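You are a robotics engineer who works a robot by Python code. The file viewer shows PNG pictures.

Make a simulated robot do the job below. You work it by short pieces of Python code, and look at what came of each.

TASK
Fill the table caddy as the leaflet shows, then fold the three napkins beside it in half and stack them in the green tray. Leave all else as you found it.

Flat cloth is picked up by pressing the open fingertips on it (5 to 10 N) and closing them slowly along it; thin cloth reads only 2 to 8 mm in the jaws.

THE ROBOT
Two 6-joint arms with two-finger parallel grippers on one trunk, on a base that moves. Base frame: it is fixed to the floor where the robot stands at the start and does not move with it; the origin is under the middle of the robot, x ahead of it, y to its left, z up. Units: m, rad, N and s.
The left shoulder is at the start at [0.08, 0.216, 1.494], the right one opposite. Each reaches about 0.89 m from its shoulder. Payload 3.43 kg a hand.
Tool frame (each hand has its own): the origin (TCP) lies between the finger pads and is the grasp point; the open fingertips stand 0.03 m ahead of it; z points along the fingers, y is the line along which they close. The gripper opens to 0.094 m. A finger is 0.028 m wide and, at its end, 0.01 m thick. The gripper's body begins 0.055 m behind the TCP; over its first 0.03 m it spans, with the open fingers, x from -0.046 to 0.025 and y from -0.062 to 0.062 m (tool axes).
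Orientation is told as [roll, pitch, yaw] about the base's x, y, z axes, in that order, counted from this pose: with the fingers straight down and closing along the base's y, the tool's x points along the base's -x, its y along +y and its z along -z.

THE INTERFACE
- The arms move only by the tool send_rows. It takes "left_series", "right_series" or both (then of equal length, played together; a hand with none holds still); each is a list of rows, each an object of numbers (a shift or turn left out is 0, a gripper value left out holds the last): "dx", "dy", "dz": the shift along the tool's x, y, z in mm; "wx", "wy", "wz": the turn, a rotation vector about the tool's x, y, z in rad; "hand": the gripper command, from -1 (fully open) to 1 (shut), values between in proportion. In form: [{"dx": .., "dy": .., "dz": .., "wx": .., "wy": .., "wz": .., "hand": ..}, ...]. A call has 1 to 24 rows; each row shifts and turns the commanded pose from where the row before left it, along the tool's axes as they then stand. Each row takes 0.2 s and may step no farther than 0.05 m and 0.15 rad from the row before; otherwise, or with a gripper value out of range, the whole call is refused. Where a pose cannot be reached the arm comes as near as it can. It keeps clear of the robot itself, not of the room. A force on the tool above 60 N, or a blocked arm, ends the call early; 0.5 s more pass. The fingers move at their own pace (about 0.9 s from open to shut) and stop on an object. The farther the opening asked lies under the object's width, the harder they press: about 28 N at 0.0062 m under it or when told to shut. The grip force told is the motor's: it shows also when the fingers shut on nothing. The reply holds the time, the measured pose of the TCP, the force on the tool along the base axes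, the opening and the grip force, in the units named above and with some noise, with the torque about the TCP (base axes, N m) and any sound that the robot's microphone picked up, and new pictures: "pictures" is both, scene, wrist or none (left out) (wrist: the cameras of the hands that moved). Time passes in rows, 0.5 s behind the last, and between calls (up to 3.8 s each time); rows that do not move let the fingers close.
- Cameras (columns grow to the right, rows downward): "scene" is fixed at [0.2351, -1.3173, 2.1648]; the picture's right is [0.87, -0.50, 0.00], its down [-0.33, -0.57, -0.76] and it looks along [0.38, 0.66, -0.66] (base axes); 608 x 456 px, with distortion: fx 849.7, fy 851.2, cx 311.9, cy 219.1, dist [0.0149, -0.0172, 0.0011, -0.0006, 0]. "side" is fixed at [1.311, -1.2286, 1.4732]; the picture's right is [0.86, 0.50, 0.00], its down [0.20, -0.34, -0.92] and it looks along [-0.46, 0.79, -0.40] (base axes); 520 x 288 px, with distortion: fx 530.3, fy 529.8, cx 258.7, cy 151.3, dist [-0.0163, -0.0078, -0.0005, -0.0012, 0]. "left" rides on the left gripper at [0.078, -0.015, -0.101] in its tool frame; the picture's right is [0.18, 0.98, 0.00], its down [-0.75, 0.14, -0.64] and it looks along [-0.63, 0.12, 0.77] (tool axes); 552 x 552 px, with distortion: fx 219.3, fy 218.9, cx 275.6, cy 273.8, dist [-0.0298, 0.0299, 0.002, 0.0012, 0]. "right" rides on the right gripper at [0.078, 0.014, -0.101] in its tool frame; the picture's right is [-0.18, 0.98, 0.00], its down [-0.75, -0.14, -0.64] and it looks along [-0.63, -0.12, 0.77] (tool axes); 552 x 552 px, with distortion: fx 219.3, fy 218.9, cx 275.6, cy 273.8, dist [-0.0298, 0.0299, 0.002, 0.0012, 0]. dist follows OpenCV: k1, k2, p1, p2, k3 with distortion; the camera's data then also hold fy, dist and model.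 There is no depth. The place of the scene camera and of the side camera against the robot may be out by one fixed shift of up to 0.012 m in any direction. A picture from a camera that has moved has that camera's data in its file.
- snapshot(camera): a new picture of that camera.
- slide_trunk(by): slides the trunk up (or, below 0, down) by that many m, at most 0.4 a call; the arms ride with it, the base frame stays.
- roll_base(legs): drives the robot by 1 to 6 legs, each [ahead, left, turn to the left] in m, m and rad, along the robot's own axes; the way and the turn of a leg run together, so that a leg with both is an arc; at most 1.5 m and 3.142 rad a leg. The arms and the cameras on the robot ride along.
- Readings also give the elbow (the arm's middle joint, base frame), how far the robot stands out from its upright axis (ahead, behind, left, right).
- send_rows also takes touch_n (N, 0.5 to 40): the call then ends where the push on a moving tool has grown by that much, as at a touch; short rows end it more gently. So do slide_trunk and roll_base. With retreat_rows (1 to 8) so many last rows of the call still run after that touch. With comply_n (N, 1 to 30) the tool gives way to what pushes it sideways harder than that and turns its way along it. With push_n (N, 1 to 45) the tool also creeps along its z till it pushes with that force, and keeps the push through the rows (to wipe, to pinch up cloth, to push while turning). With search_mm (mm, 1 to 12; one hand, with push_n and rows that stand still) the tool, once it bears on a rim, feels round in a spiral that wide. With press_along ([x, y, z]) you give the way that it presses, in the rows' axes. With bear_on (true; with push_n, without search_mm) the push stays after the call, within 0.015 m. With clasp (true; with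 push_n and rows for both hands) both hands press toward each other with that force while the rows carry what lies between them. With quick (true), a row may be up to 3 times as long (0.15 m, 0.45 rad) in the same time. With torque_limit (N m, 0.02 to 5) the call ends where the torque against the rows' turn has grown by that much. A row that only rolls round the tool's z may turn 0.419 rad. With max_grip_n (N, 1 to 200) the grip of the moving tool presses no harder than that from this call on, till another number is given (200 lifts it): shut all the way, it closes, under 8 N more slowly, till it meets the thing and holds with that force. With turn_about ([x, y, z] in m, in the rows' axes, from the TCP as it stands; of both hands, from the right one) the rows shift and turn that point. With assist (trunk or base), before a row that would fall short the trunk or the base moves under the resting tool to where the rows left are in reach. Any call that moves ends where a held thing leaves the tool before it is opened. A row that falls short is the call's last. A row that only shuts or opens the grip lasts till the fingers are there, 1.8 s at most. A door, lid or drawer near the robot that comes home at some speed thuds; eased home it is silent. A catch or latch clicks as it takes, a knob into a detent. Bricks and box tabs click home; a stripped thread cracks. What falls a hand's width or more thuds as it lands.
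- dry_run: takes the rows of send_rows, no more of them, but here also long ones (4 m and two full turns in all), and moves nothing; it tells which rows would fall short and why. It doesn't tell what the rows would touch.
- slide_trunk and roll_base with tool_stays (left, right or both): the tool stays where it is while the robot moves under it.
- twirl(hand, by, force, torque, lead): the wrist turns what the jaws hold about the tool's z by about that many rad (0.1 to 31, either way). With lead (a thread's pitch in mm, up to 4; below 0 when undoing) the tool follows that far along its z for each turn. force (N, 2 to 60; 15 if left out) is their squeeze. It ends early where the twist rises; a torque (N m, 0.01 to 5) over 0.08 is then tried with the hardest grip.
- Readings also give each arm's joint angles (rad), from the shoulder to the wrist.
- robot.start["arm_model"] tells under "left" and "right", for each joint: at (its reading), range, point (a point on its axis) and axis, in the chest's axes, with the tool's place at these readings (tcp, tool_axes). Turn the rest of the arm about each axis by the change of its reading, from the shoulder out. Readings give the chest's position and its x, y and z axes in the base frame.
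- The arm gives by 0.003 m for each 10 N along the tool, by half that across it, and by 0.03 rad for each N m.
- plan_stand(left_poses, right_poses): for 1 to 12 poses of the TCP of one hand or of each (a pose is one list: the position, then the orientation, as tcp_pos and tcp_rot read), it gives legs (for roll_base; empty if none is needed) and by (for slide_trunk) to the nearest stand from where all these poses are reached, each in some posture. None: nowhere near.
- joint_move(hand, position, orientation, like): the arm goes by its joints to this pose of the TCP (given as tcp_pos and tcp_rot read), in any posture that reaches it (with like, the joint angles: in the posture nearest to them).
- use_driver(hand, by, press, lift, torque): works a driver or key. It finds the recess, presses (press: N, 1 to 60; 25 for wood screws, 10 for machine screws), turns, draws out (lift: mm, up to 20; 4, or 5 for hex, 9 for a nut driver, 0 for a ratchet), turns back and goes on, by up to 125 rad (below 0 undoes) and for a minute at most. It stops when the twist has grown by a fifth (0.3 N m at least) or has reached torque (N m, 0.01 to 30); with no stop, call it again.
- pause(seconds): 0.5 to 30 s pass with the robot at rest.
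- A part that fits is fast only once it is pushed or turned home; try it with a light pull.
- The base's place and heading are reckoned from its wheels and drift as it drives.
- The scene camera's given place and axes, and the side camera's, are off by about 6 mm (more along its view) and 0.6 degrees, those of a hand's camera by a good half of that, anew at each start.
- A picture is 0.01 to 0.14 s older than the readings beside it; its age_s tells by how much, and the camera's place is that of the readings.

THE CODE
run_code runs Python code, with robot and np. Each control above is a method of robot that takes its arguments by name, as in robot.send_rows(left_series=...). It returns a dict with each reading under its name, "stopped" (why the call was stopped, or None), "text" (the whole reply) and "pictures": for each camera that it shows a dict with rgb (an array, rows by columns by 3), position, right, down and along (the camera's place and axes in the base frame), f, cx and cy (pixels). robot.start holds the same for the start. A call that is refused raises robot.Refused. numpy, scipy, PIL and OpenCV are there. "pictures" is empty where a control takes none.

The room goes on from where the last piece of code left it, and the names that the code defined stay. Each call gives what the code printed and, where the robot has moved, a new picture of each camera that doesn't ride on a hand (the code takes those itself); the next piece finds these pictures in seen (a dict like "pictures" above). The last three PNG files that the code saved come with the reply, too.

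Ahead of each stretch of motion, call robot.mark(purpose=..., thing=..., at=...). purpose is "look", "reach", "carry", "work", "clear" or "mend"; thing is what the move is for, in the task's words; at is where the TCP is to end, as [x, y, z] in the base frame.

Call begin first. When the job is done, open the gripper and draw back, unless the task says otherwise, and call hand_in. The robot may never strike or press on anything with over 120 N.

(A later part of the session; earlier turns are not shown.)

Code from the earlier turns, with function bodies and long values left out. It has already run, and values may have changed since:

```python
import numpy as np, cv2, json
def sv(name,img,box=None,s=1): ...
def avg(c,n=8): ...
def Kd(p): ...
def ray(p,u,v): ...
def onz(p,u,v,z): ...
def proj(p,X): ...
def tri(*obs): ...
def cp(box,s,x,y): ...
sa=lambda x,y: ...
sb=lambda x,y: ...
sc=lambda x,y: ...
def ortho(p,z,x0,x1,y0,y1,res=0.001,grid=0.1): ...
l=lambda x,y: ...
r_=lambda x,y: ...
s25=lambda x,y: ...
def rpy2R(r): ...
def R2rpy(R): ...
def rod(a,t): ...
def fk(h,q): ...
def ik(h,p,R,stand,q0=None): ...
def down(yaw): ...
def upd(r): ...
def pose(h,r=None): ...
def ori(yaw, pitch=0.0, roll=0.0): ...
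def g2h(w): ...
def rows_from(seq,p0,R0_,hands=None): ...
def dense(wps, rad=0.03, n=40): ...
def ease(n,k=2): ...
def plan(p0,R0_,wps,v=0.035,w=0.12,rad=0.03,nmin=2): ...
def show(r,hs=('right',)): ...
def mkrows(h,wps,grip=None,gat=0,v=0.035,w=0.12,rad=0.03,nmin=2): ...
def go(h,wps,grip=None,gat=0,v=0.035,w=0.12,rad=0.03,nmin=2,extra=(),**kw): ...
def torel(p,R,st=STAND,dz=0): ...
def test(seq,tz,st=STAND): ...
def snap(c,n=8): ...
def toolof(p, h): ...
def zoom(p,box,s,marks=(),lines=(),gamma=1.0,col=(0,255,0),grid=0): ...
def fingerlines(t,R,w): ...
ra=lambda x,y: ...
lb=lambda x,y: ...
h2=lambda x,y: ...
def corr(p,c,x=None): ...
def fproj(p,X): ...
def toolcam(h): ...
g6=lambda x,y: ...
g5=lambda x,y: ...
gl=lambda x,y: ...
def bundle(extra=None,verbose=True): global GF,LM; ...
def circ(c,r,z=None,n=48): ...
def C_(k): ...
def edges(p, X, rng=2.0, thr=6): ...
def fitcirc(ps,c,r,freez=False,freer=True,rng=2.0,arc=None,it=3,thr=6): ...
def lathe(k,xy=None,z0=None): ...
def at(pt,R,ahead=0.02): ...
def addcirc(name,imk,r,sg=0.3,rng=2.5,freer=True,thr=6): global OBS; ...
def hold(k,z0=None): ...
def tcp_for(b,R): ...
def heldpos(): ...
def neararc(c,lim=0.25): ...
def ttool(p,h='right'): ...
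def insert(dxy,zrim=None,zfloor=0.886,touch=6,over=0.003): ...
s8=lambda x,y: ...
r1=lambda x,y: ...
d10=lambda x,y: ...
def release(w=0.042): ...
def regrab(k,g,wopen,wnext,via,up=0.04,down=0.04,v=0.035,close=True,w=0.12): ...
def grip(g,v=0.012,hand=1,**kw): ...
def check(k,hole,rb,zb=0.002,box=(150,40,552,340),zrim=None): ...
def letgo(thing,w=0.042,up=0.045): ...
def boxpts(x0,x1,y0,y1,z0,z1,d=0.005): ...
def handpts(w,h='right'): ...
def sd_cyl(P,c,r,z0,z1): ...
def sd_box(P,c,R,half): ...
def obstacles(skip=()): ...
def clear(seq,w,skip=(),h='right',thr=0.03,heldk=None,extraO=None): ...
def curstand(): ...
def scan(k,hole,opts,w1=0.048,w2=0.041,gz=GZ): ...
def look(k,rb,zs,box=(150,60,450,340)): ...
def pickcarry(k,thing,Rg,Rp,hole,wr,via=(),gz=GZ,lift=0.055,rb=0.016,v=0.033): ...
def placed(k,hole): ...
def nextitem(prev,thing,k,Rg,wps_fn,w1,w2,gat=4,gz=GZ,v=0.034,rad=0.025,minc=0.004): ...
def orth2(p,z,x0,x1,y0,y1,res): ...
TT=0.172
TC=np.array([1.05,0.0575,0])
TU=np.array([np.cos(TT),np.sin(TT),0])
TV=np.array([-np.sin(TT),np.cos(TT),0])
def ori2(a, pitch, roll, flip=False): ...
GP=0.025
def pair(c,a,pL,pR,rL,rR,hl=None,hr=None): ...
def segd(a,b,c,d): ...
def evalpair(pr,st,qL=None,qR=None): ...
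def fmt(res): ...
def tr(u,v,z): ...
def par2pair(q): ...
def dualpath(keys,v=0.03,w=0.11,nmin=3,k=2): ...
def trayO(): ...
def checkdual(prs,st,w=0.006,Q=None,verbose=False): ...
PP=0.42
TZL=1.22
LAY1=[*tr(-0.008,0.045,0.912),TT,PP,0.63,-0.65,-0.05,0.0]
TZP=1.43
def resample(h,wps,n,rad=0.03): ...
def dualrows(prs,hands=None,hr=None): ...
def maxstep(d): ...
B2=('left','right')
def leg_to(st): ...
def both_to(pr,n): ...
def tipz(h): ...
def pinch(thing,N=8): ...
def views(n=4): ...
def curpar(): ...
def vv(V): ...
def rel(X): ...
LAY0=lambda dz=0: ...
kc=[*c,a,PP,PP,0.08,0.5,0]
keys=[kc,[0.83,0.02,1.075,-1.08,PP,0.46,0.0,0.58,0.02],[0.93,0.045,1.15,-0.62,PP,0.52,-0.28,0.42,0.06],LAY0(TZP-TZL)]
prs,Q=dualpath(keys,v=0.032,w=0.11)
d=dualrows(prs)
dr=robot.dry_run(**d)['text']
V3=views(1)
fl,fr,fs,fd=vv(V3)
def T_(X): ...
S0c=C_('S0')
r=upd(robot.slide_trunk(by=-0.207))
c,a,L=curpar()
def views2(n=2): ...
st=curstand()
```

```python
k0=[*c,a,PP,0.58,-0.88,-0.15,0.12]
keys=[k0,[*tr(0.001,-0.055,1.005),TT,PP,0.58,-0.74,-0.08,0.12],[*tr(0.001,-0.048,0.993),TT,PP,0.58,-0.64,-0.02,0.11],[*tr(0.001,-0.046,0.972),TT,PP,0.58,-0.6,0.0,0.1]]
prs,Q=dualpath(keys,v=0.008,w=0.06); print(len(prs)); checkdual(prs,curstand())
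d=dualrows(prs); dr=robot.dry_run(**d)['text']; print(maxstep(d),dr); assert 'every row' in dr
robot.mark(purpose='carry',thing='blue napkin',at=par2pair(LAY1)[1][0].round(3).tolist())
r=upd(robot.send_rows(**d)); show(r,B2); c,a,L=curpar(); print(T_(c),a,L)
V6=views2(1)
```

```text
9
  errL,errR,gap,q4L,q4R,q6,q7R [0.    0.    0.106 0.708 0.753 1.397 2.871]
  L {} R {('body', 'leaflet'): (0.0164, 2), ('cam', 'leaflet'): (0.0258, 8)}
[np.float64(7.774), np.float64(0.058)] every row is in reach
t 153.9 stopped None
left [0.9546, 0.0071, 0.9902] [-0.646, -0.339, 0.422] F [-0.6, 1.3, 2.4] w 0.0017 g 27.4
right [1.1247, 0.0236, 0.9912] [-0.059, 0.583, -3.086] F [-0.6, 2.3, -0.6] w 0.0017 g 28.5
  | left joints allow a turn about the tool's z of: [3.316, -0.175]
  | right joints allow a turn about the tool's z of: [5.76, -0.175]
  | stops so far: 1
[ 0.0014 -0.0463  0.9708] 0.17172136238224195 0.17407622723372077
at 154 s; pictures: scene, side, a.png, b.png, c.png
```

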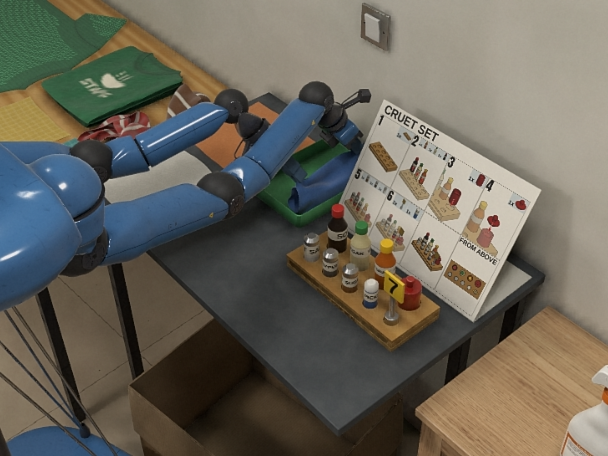

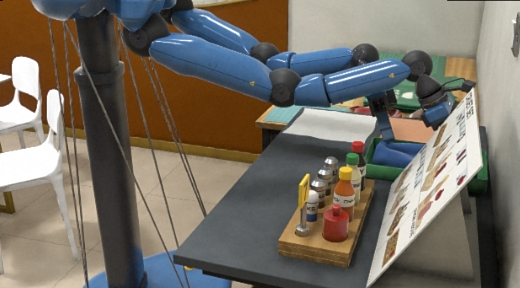

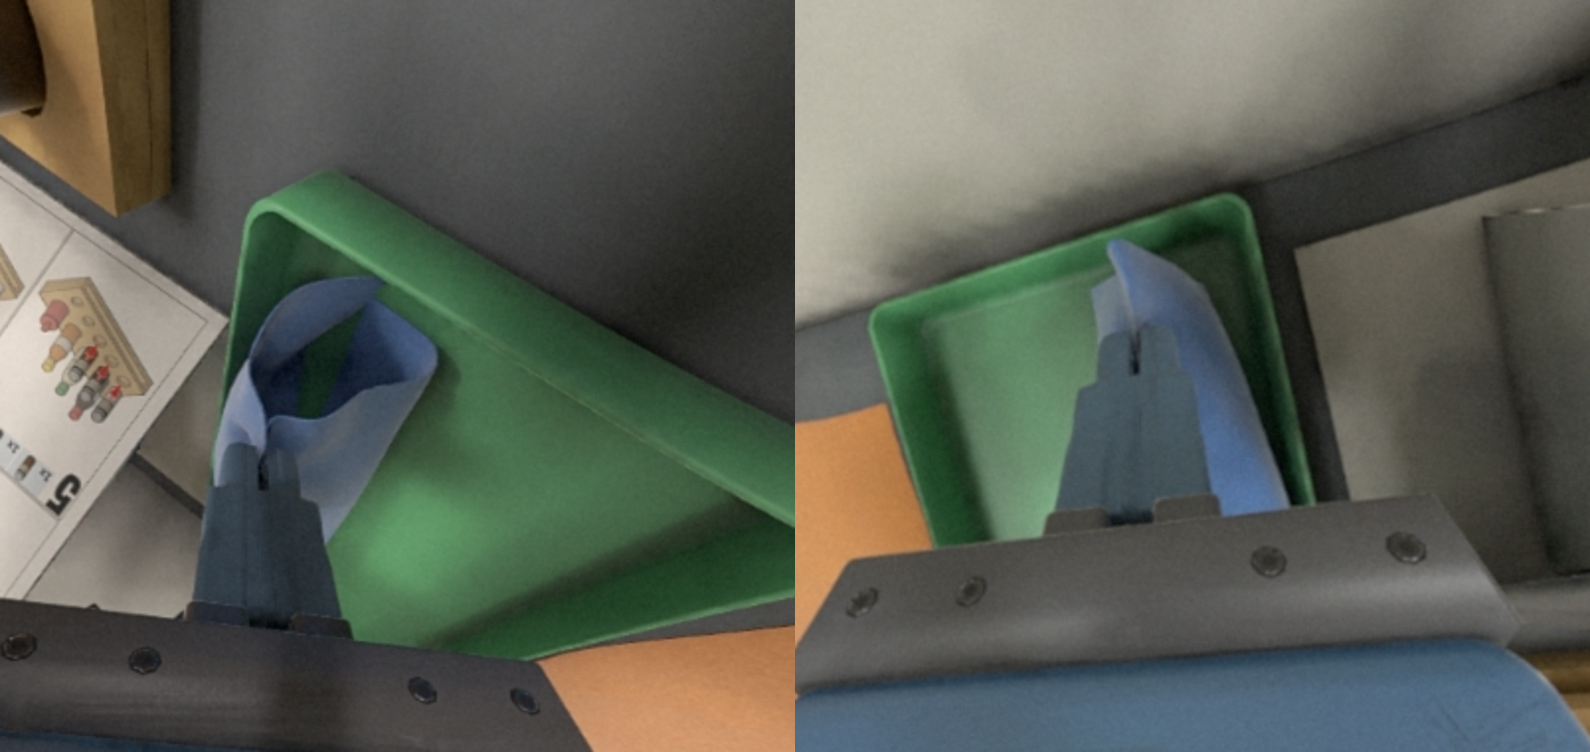

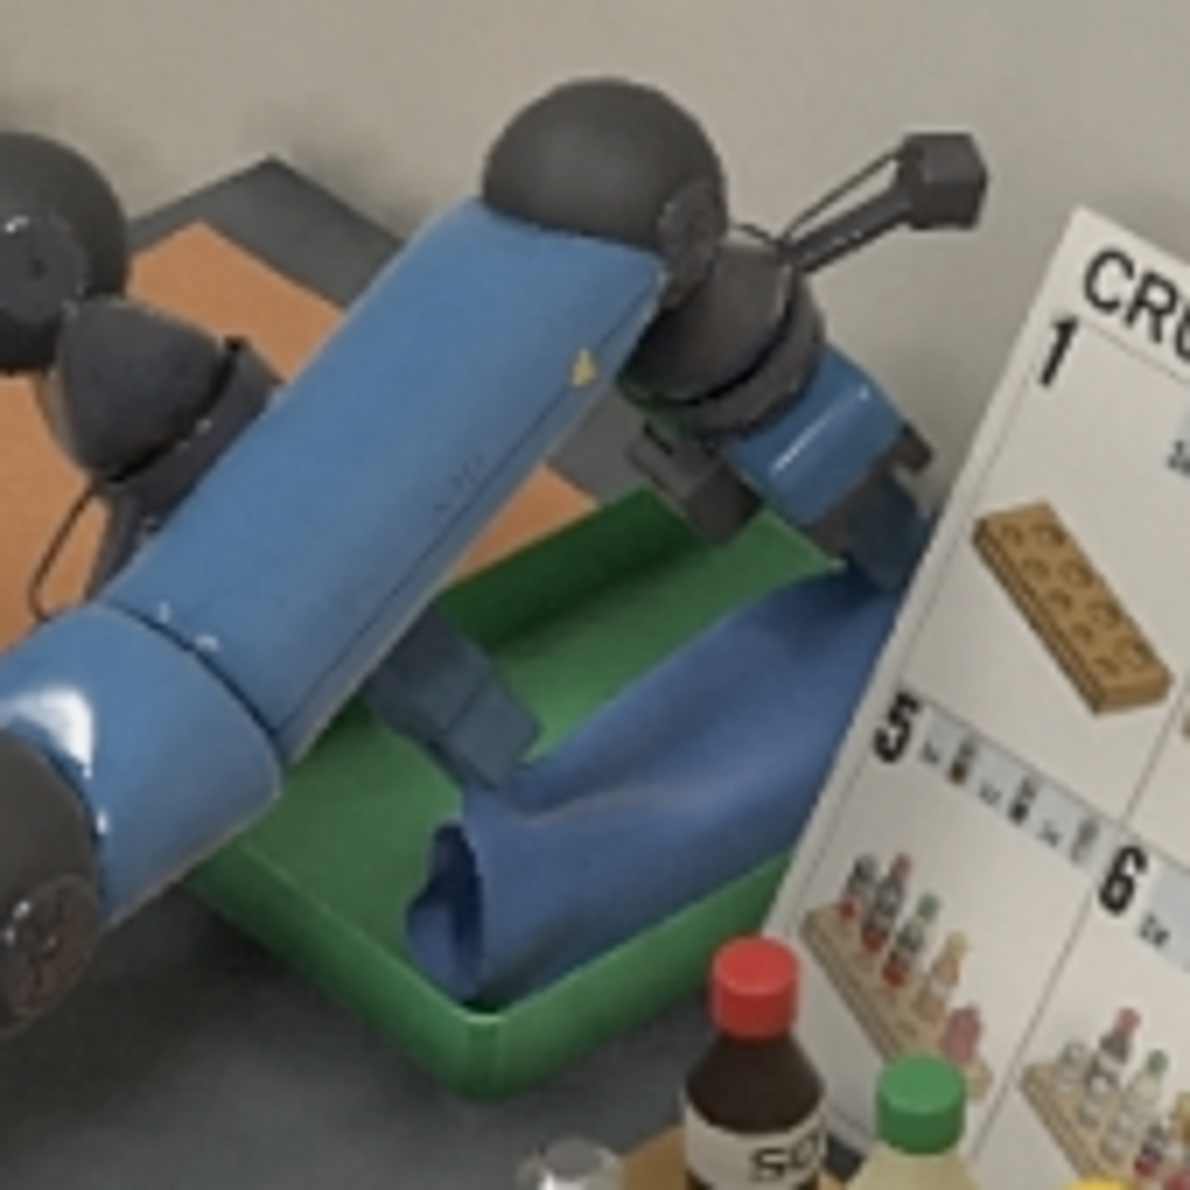

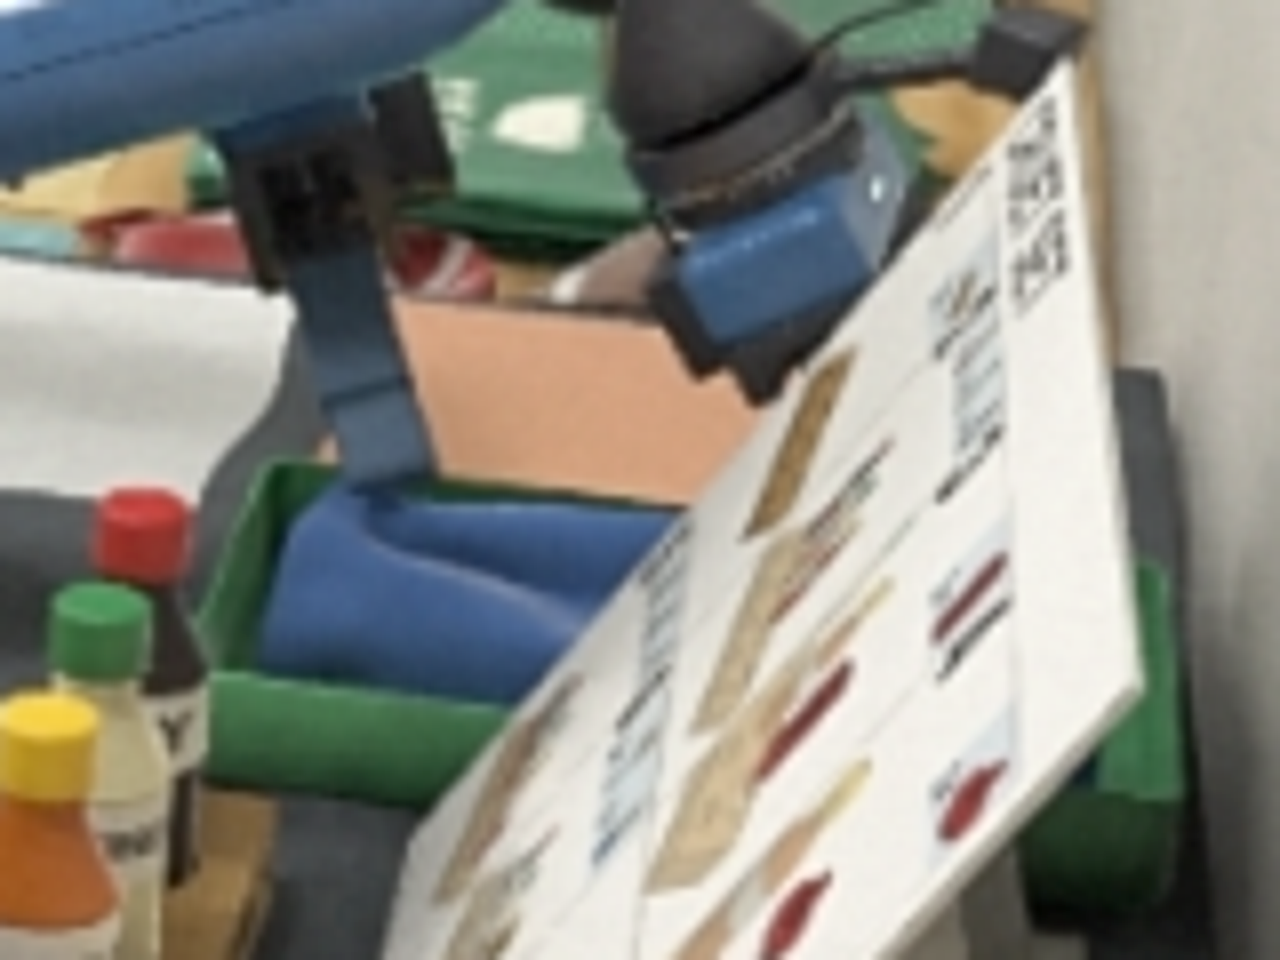

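```python
k0=[*c,a,PP,0.58,-0.6,0.0,0.1]
keys=[k0,[*tr(0.001,-0.03,0.969),TT,PP,0.59,-0.6,0.0,0.08],[*tr(0.0,-0.012,0.962),TT,PP,0.6,-0.6,-0.02,0.05]]
prs,Q=dualpath(keys,v=0.009,w=0.06); print(len(prs)); checkdual(prs,curstand())
d=dualrows(prs); dr=robot.dry_run(**d)['text']; print(maxstep(d),dr); assert 'every row' in dr
r=upd(robot.send_rows(**d)); show(r,B2); c,a,L=curpar(); print(T_(c),a,L)
V7=views2(1)
```

```text
7
  errL,errR,gap,q4L,q4R,q6,q7R [0.    0.    0.107 0.714 0.711 1.316 2.843]
  L {} R {('body', 'leaflet'): (0.0216, 0), ('cam', 'leaflet'): (0.0282, 0)}
[np.float64(7.266), np.float64(0.017)] every row is in reach
t 155.7 stopped None
left [0.9468, 0.0403, 0.9803] [-0.642, -0.344, 0.419] F [-0.6, 0.4, 1.4] w 0.0017 g 28.0
right [1.1174, 0.0574, 0.9834] [-0.021, 0.597, -3.021] F [-0.1, -1.4, -1.1] w 0.0017 g 27.7
  | left joints allow a turn about the tool's z of: [3.316, -0.349]
  | right joints allow a turn about the tool's z of: [5.76, -0.175]
  | stops so far: 1
[-1.000e-04 -1.200e-02  9.621e-01] 0.1738061637402236 0.17486126693267684
at 156 s; pictures: scene, side, a.png, b.png, c.png
```

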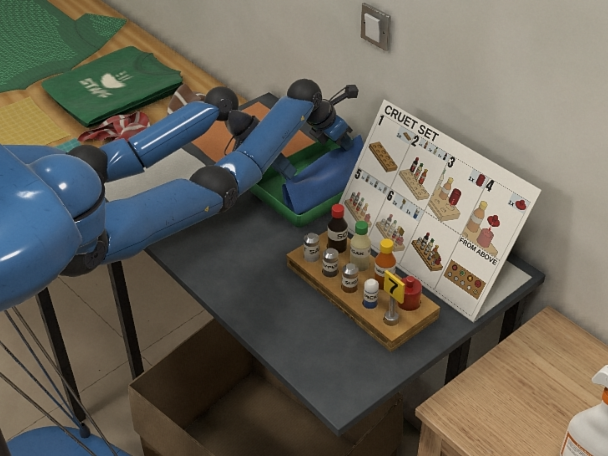

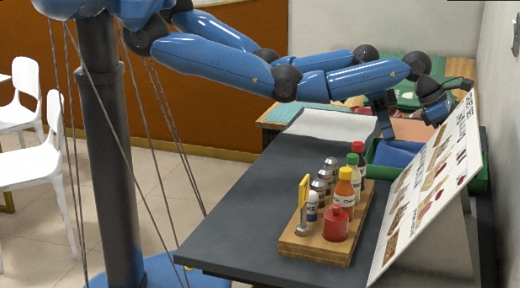

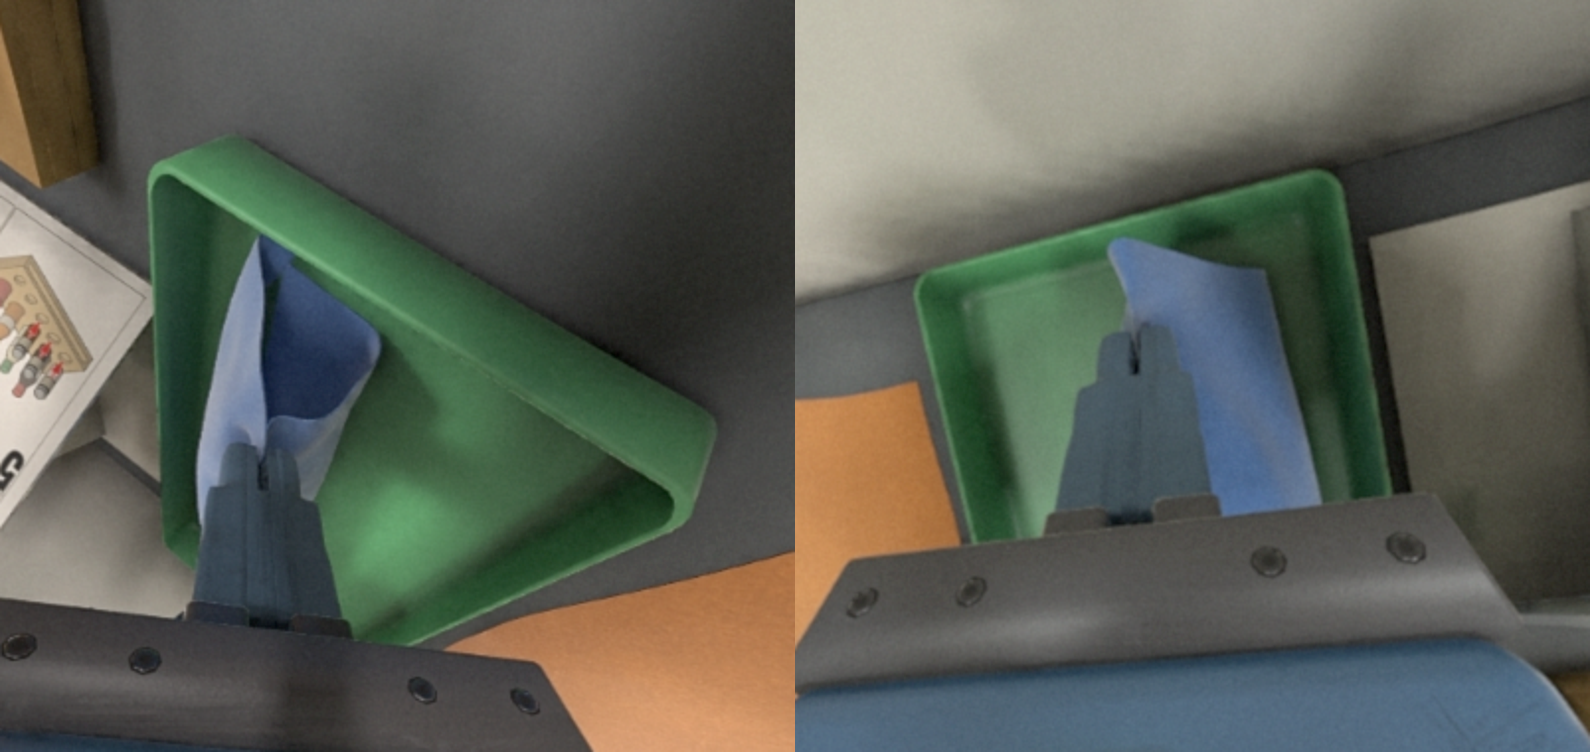

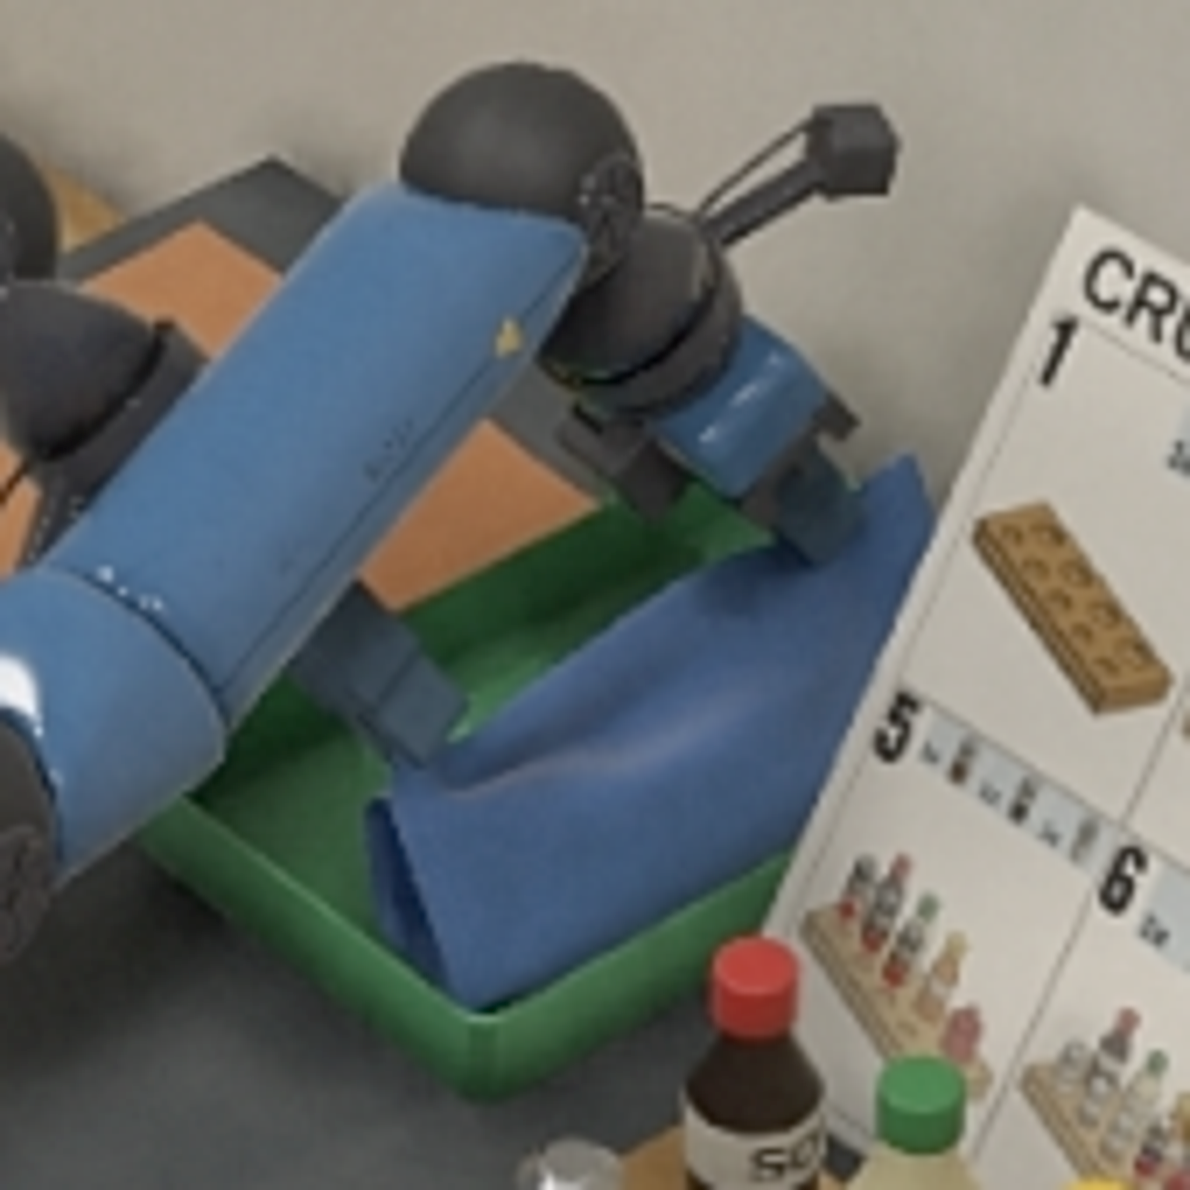

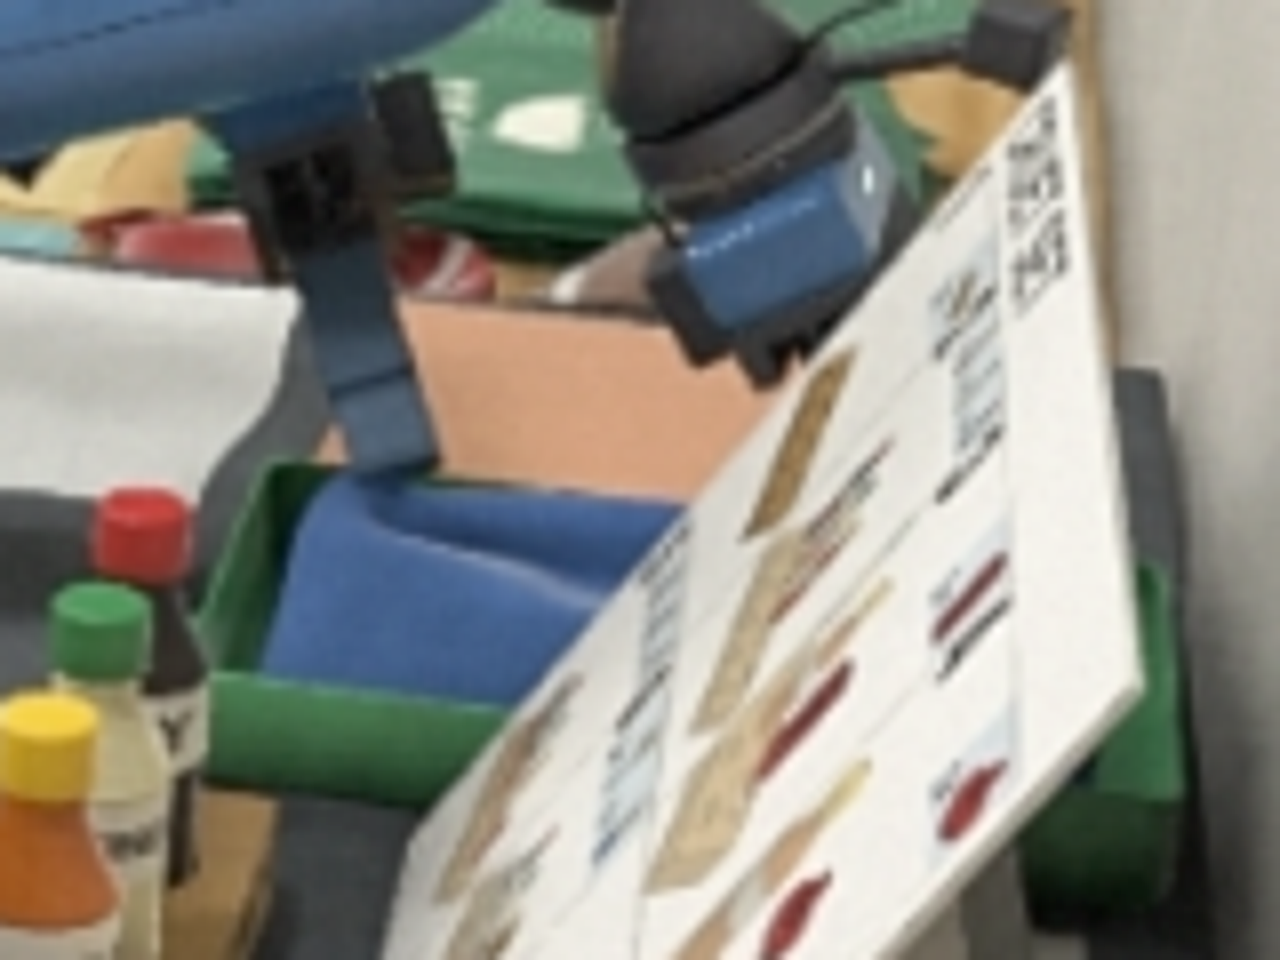

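```python
def vv2(V):
    Lq,Rq,Sq,Dq=V
    return (lambda x,y:(corr(Lq,'left'),*cp((150,0),1.98,x,y))),(lambda x,y:(corr(Rq,'right'),*cp((100,60),1.98,x-795,y))),(lambda x,y:(corr(Sq,'scene'),*cp((230,70),7,x,y))),(lambda x,y:(corr(Dq,'side'),*cp((340,80),8,x,y)))
fl,fr,fs,fd=vv2(V7)
print(T_(onz(*fl(262,236),0.885)),T_(onz(*fr(1266,269),0.885)),T_(onz(*fl(380,345),0.887)))
print('tray rim',[T_(onz(*q,0.918)) for q in(fl(153,172),fl(692,510),fr(918,280),fr(1335,175))])
k0=[*c,a,PP,0.6,-0.6,-0.02,0.05]
for vend,pe in((0.045,0.66),(0.052,0.68)):
    keys=[k0,[*tr(0.0,0.01,0.945),TT,PP,0.62,-0.6,-0.05,0.02],[*tr(-0.001,vend-0.014,0.924),TT,PP,0.65,-0.6,-0.08,0.0],[*tr(-0.002,vend,0.906),TT,PP,pe,-0.6,-0.08,0.0]]
    prs,Q=dualpath(keys,v=0.012,w=0.06); print(len(prs)); checkdual(prs,curstand(),w=0.03)
```

```text
[-0.1222 -0.0756  0.885 ] [ 0.1204 -0.0704  0.885 ] [-0.1128 -0.0128  0.887 ]
tray rim [array([-0.1407, -0.1011,  0.918 ]), array([-0.1439,  0.0857,  0.918 ]), array([0.1433, 0.0897, 0.918 ]), array([ 0.1443, -0.0965,  0.918 ])]
9
  errL,errR,gap,q4L,q4R,q6,q7R [0.    0.    0.109 0.796 0.388 1.304 2.835]
  L {('finger', 'table'): (0.0024, 8), ('finger', 'tray'): (-0.0007, 8), ('body', 'tray'): (0.0244, 8)} R {('finger', 'table'): (0.0113, 8), ('finger', 'tray'): (0.0129, 8), ('body', 'tray'): (0.0191, 8)}
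10
  errL,errR,gap,q4L,q4R,q6,q7R [0.    0.    0.11  0.797 0.399 1.304 2.836]
  L {('finger', 'table'): (0.0024, 9), ('finger', 'tray'): (-0.002, 9), ('body', 'tray'): (0.0284, 9)} R {('finger', 'table'): (0.0111, 9), ('finger', 'tray'): (0.0059, 9), ('body', 'tray'): (0.0178, 9)}
at 156 s; pictures: none, as the robot has not moved
```

```python
vend=0.038
KE=[*tr(-0.001,vend,0.911),TT,PP,0.65,-0.6,-0.08,0.0]
keys=[k0,[*tr(0.0,0.006,0.947),TT,PP,0.62,-0.6,-0.05,0.02],[*tr(-0.001,vend-0.012,0.926),TT,PP,0.64,-0.6,-0.08,0.0],KE]
prs,Q=dualpath(keys,v=0.012,w=0.06); print(len(prs)); checkdual(prs,curstand(),w=0.02)
d=dualrows(prs); dr=robot.dry_run(**d)['text']; print(maxstep(d),dr); assert 'every row' in dr
r=upd(robot.send_rows(**d)); show(r,B2); c,a,L=curpar(); print(T_(c),a,L)
V8=views2(1)
```

```text
9
  errL,errR,gap,q4L,q4R,q6,q7R [0.    0.    0.109 0.789 0.42  1.304 2.837]
  L {('finger', 'table'): (0.0102, 8), ('finger', 'tray'): (0.0126, 8), ('body', 'tray'): (0.0244, 8)} R {('finger', 'table'): (0.0167, 8), ('finger', 'tray'): (0.0253, 8), ('body', 'tray'): (0.0246, 8)}
[np.float64(10.443), np.float64(0.023)] every row is in reach
t 158.0 stopped None
left [0.9376, 0.0898, 0.9306] [-0.642, -0.346, 0.419] F [0.2, 0.7, 1.6] w 0.0017 g 27.6
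right [1.1064, 0.107, 0.9301] [0.11, 0.649, -2.902] F [0.0, 0.9, -0.6] w 0.0017 g 27.6
  | left joints allow a turn about the tool's z of: [3.142, -0.698]
  | right joints allow a turn about the tool's z of: [5.585, -0.349]
  | stops so far: 1
[-0.0011  0.0378  0.911 ] 0.1673331172418792 0.17418009793531697
at 158 s; pictures: scene, side, a.png, b.png, c.png
```

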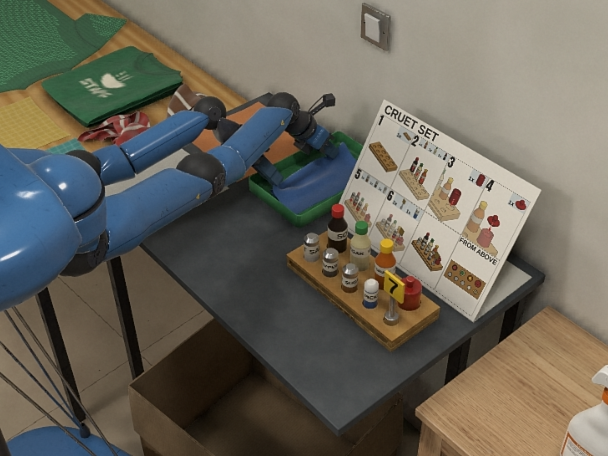

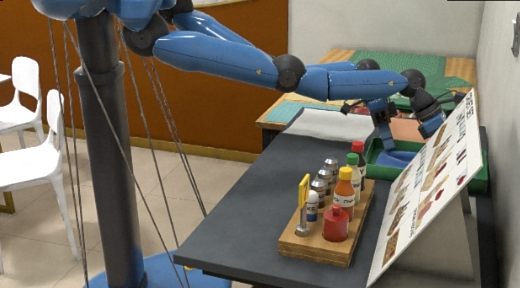

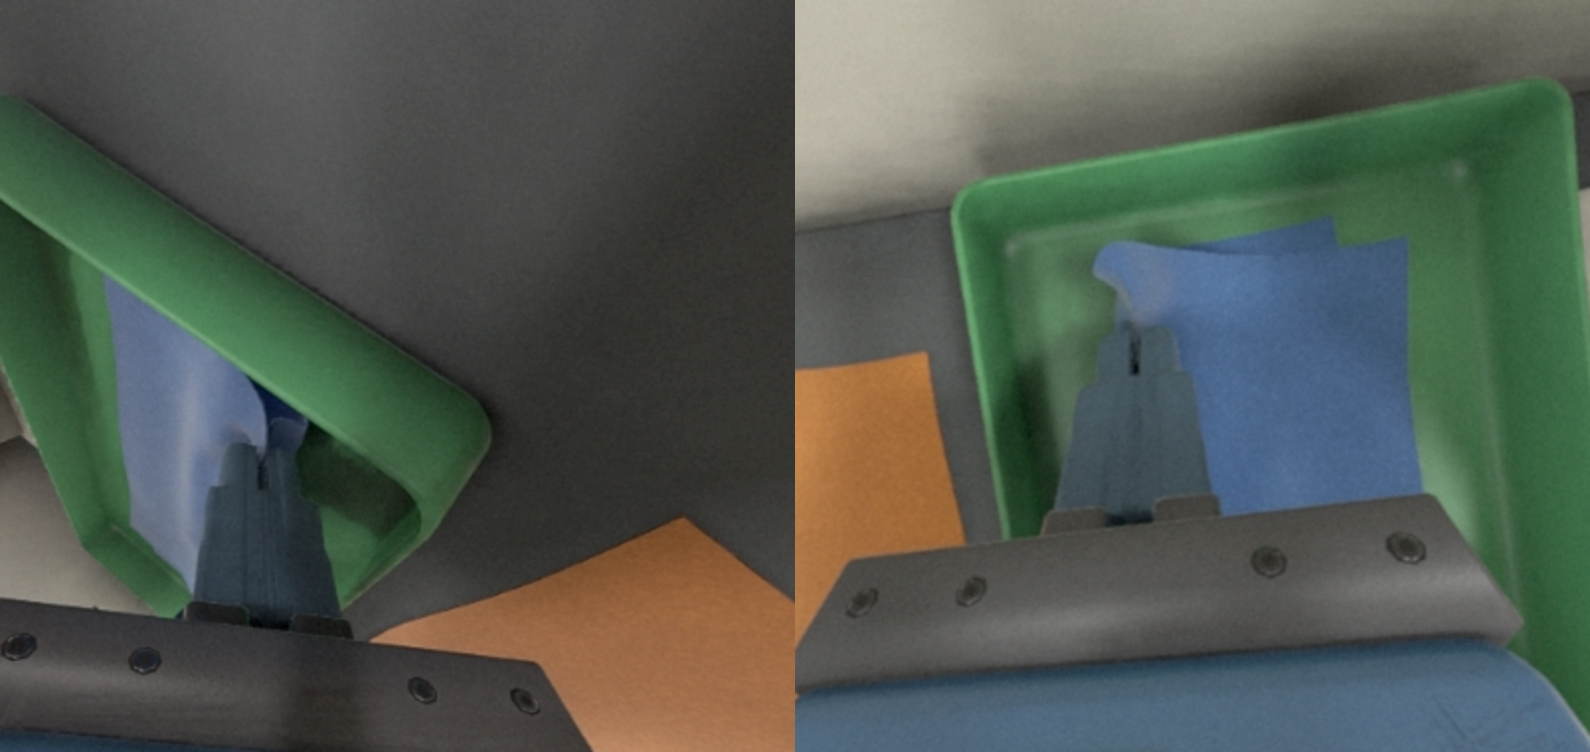

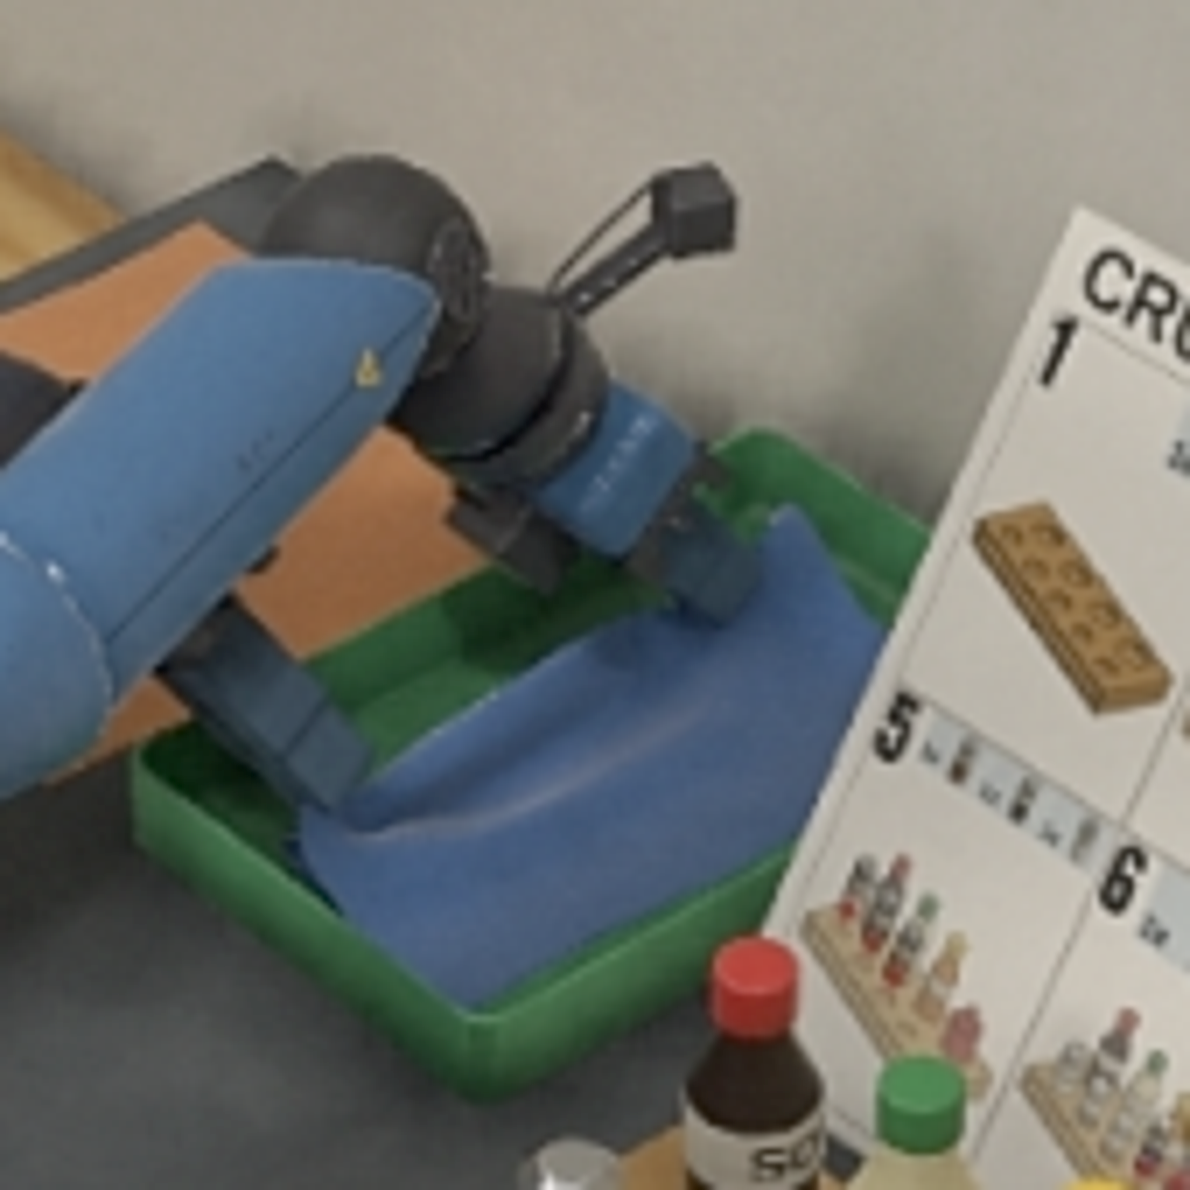

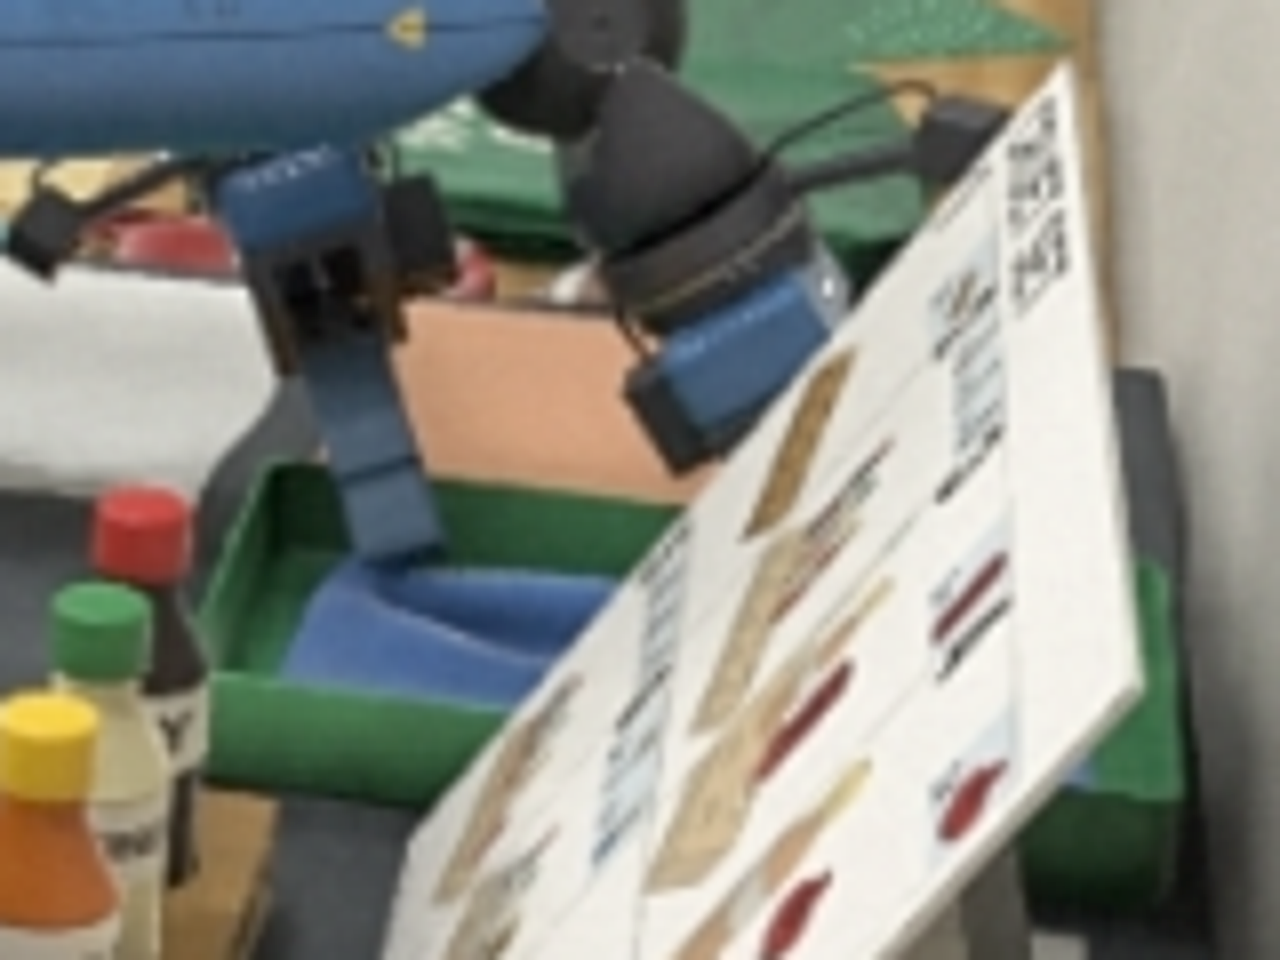

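```python
fl,fr,fs,fd=vv2(V8)
print('far bottom',T_(onz(*fr(1333,216),0.885)),'far top',T_(onz(*fr(1407,238),0.886)),'edge',T_(onz(*fr(1421,492),0.886)))
print('near top',T_(onz(*fs(470,1010),0.886)),T_(onz(*fl(106,276),0.886)),T_(onz(*fl(130,520),0.886)))
def trayview(p,z=0.887,res=0.0004):
    us=np.arange(0.17,-0.17,-res); vs=np.arange(0.12,-0.12,-res); UU,VV=np.meshgrid(us,vs,indexing='ij')
    P=TC+UU.reshape(-1,1)*TU+VV.reshape(-1,1)*TV+[0,0,z]; uv=fproj(p,P); uv[(P-p['position'])@p['along']<0.01]=-9
    im=cv2.remap(p['rgb'],uv[:,0].reshape(UU.shape).astype(np.float32),uv[:,1].reshape(UU.shape).astype(np.float32),cv2.INTER_CUBIC)
    im=(255*(im/255.)**0.8).astype(np.uint8)
    for g in np.arange(-0.15,0.151,0.05):
        i=int(round((0.17-g)/res)); im[i,::4]=(255,255,0); cv2.putText(im,'%.2f'%g,(2,i-2),0,0.4,(255,255,0),1)
    for g in np.arange(-0.1,0.101,0.05):
        i=int(round((0.12-g)/res)); im[::4,i]=(255,255,0); cv2.putText(im,'%.2f'%g,(i+2,12),0,0.4,(255,255,0),1)
    return im
sv('a.png',np.hstack([trayview(corr(V8[1],'right')),trayview(corr(V8[0],'left')),trayview(corr(V8[2],'scene'))]))
```

```text
far bottom [ 0.1303 -0.0427  0.885 ] far top [ 0.1174 -0.0689  0.886 ] edge [ 0.0189 -0.0623  0.886 ]
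near top [-0.1186 -0.059   0.886 ] [-0.1092 -0.0586  0.886 ] [ 0.1007 -0.068   0.886 ]
at 158 s; pictures: a.png
```

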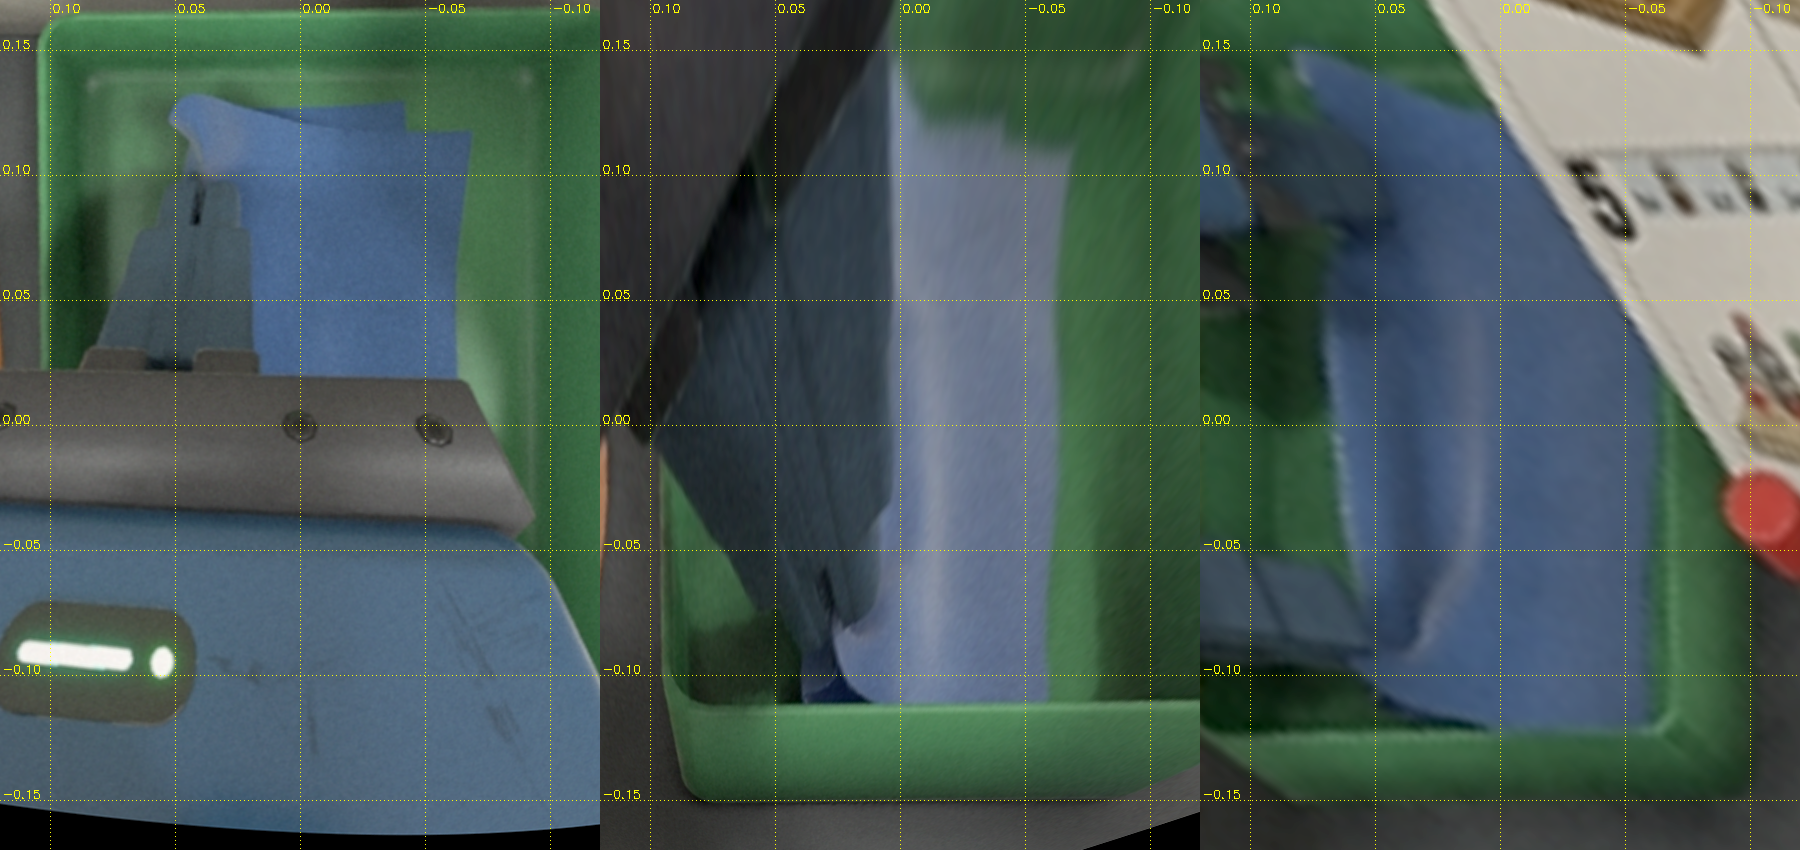

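```python
TC=TC-0.004*TV
c,a,L=curpar(); print(T_(c))
k0=[*c,a,PP,0.65,-0.6,-0.08,0.0]
KE2=[*tr(-0.002,0.056,0.910),TT+0.07,PP,0.72,-0.42,-0.06,0.0]
prs,Q=dualpath([k0,KE2],v=0.008,w=0.06); print(len(prs)); checkdual(prs,curstand(),w=0.02)
d=dualrows(prs); dr=robot.dry_run(**d)['text']; print(maxstep(d),dr)
print([T_(p[0]+GP*p[1][:,2]) for p in prs[-1]])
```

```text
[-0.0011  0.0418  0.911 ]
6
    2 L 0.000 q4 0.83 q6 -1.29 q7 0.28 | R 0.000 q4 0.53 q6 -1.03 q7 -2.77 | gap 0.096
    3 L 0.000 q4 0.84 q6 -1.30 q7 0.30 | R 0.000 q4 0.57 q6 -1.02 q7 -2.79 | gap 0.088
    4 L 0.000 q4 0.84 q6 -1.31 q7 0.32 | R 0.000 q4 0.59 q6 -1.01 q7 -2.80 | gap 0.082
    5 L 0.000 q4 0.84 q6 -1.32 q7 0.33 | R 0.000 q4 0.60 q6 -1.01 q7 -2.80 | gap 0.079
  errL,errR,gap,q4L,q4R,q6,q7R [0.    0.    0.079 0.793 0.441 1.316 2.802]
  L {('finger', 'table'): (0.0103, 0), ('finger', 'tray'): (0.0074, 5), ('body', 'tray'): (0.0279, 0)} R {('finger', 'table'): (0.0156, 5), ('finger', 'tray'): (0.0031, 5), ('body', 'tray'): (0.0196, 5)}
[np.float64(4.71), np.float64(0.049)] every row is in reach
[array([-0.0958,  0.0494,  0.91  ]), array([0.0782, 0.0616, 0.91  ])]
at 158 s; pictures: scene, side
```

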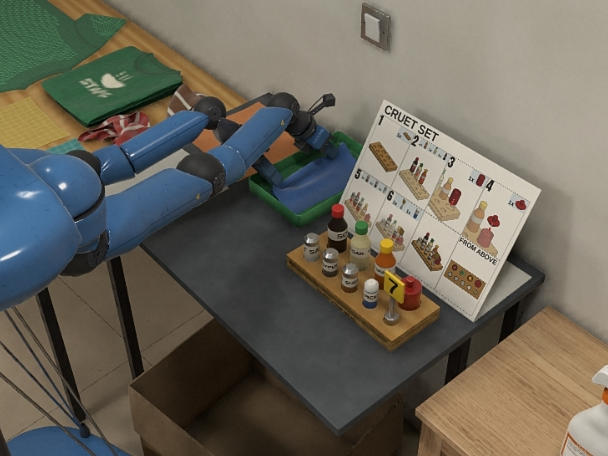

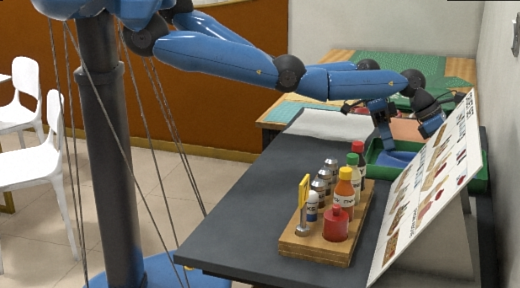

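```python
KE2=[*tr(-0.002,0.0535,0.912),TT+0.07,PP,0.69,-0.6,0.0,0.0]
prs,Q=dualpath([k0,KE2],v=0.008,w=0.06); print(len(prs)); checkdual(prs,curstand(),w=0.018)
d=dualrows(prs); dr=robot.dry_run(**d)['text']; print(maxstep(d),dr); assert 'every row' in dr
robot.mark(purpose='work',thing='blue napkin',at=prs[-1][1][0].round(3).tolist())
r=upd(robot.send_rows(**d)); show(r,B2); c,a,L=curpar(); print(T_(c),a,L)
V9=views2(1)
sv('c.png',np.hstack([trayview(corr(V9[1],'right')),trayview(corr(V9[0],'left')),trayview(corr(V9[2],'scene'))]))
```

```text
4
  errL,errR,gap,q4L,q4R,q6,q7R [0.    0.    0.113 0.8   0.464 1.271 2.823]
  L {('finger', 'table'): (0.011, 0), ('finger', 'tray'): (0.007, 3), ('body', 'tray'): (0.0275, 0)} R {('finger', 'table'): (0.0172, 0), ('finger', 'tray'): (0.0073, 3), ('body', 'tray'): (0.025, 0)}
[np.float64(5.039), np.float64(0.039)] every row is in reach
t 159.2 stopped None
left [0.9358, 0.0938, 0.931] [-0.644, -0.346, 0.483] F [0.1, -0.4, -0.6] w 0.0017 g 28.0
right [1.1025, 0.1221, 0.9319] [0.002, 0.689, -2.903] F [-0.1, 0.2, -1.5] w 0.0017 g 28.0
  | left joints allow a turn about the tool's z of: [3.316, -0.524]
  | right joints allow a turn about the tool's z of: [5.76, -0.175]
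  | stops so far: 1
[-0.0015  0.0539  0.9124] 0.24418140559132542 0.1743519239745239
at 159 s; pictures: scene, side, a.png, b.png, c.png
```

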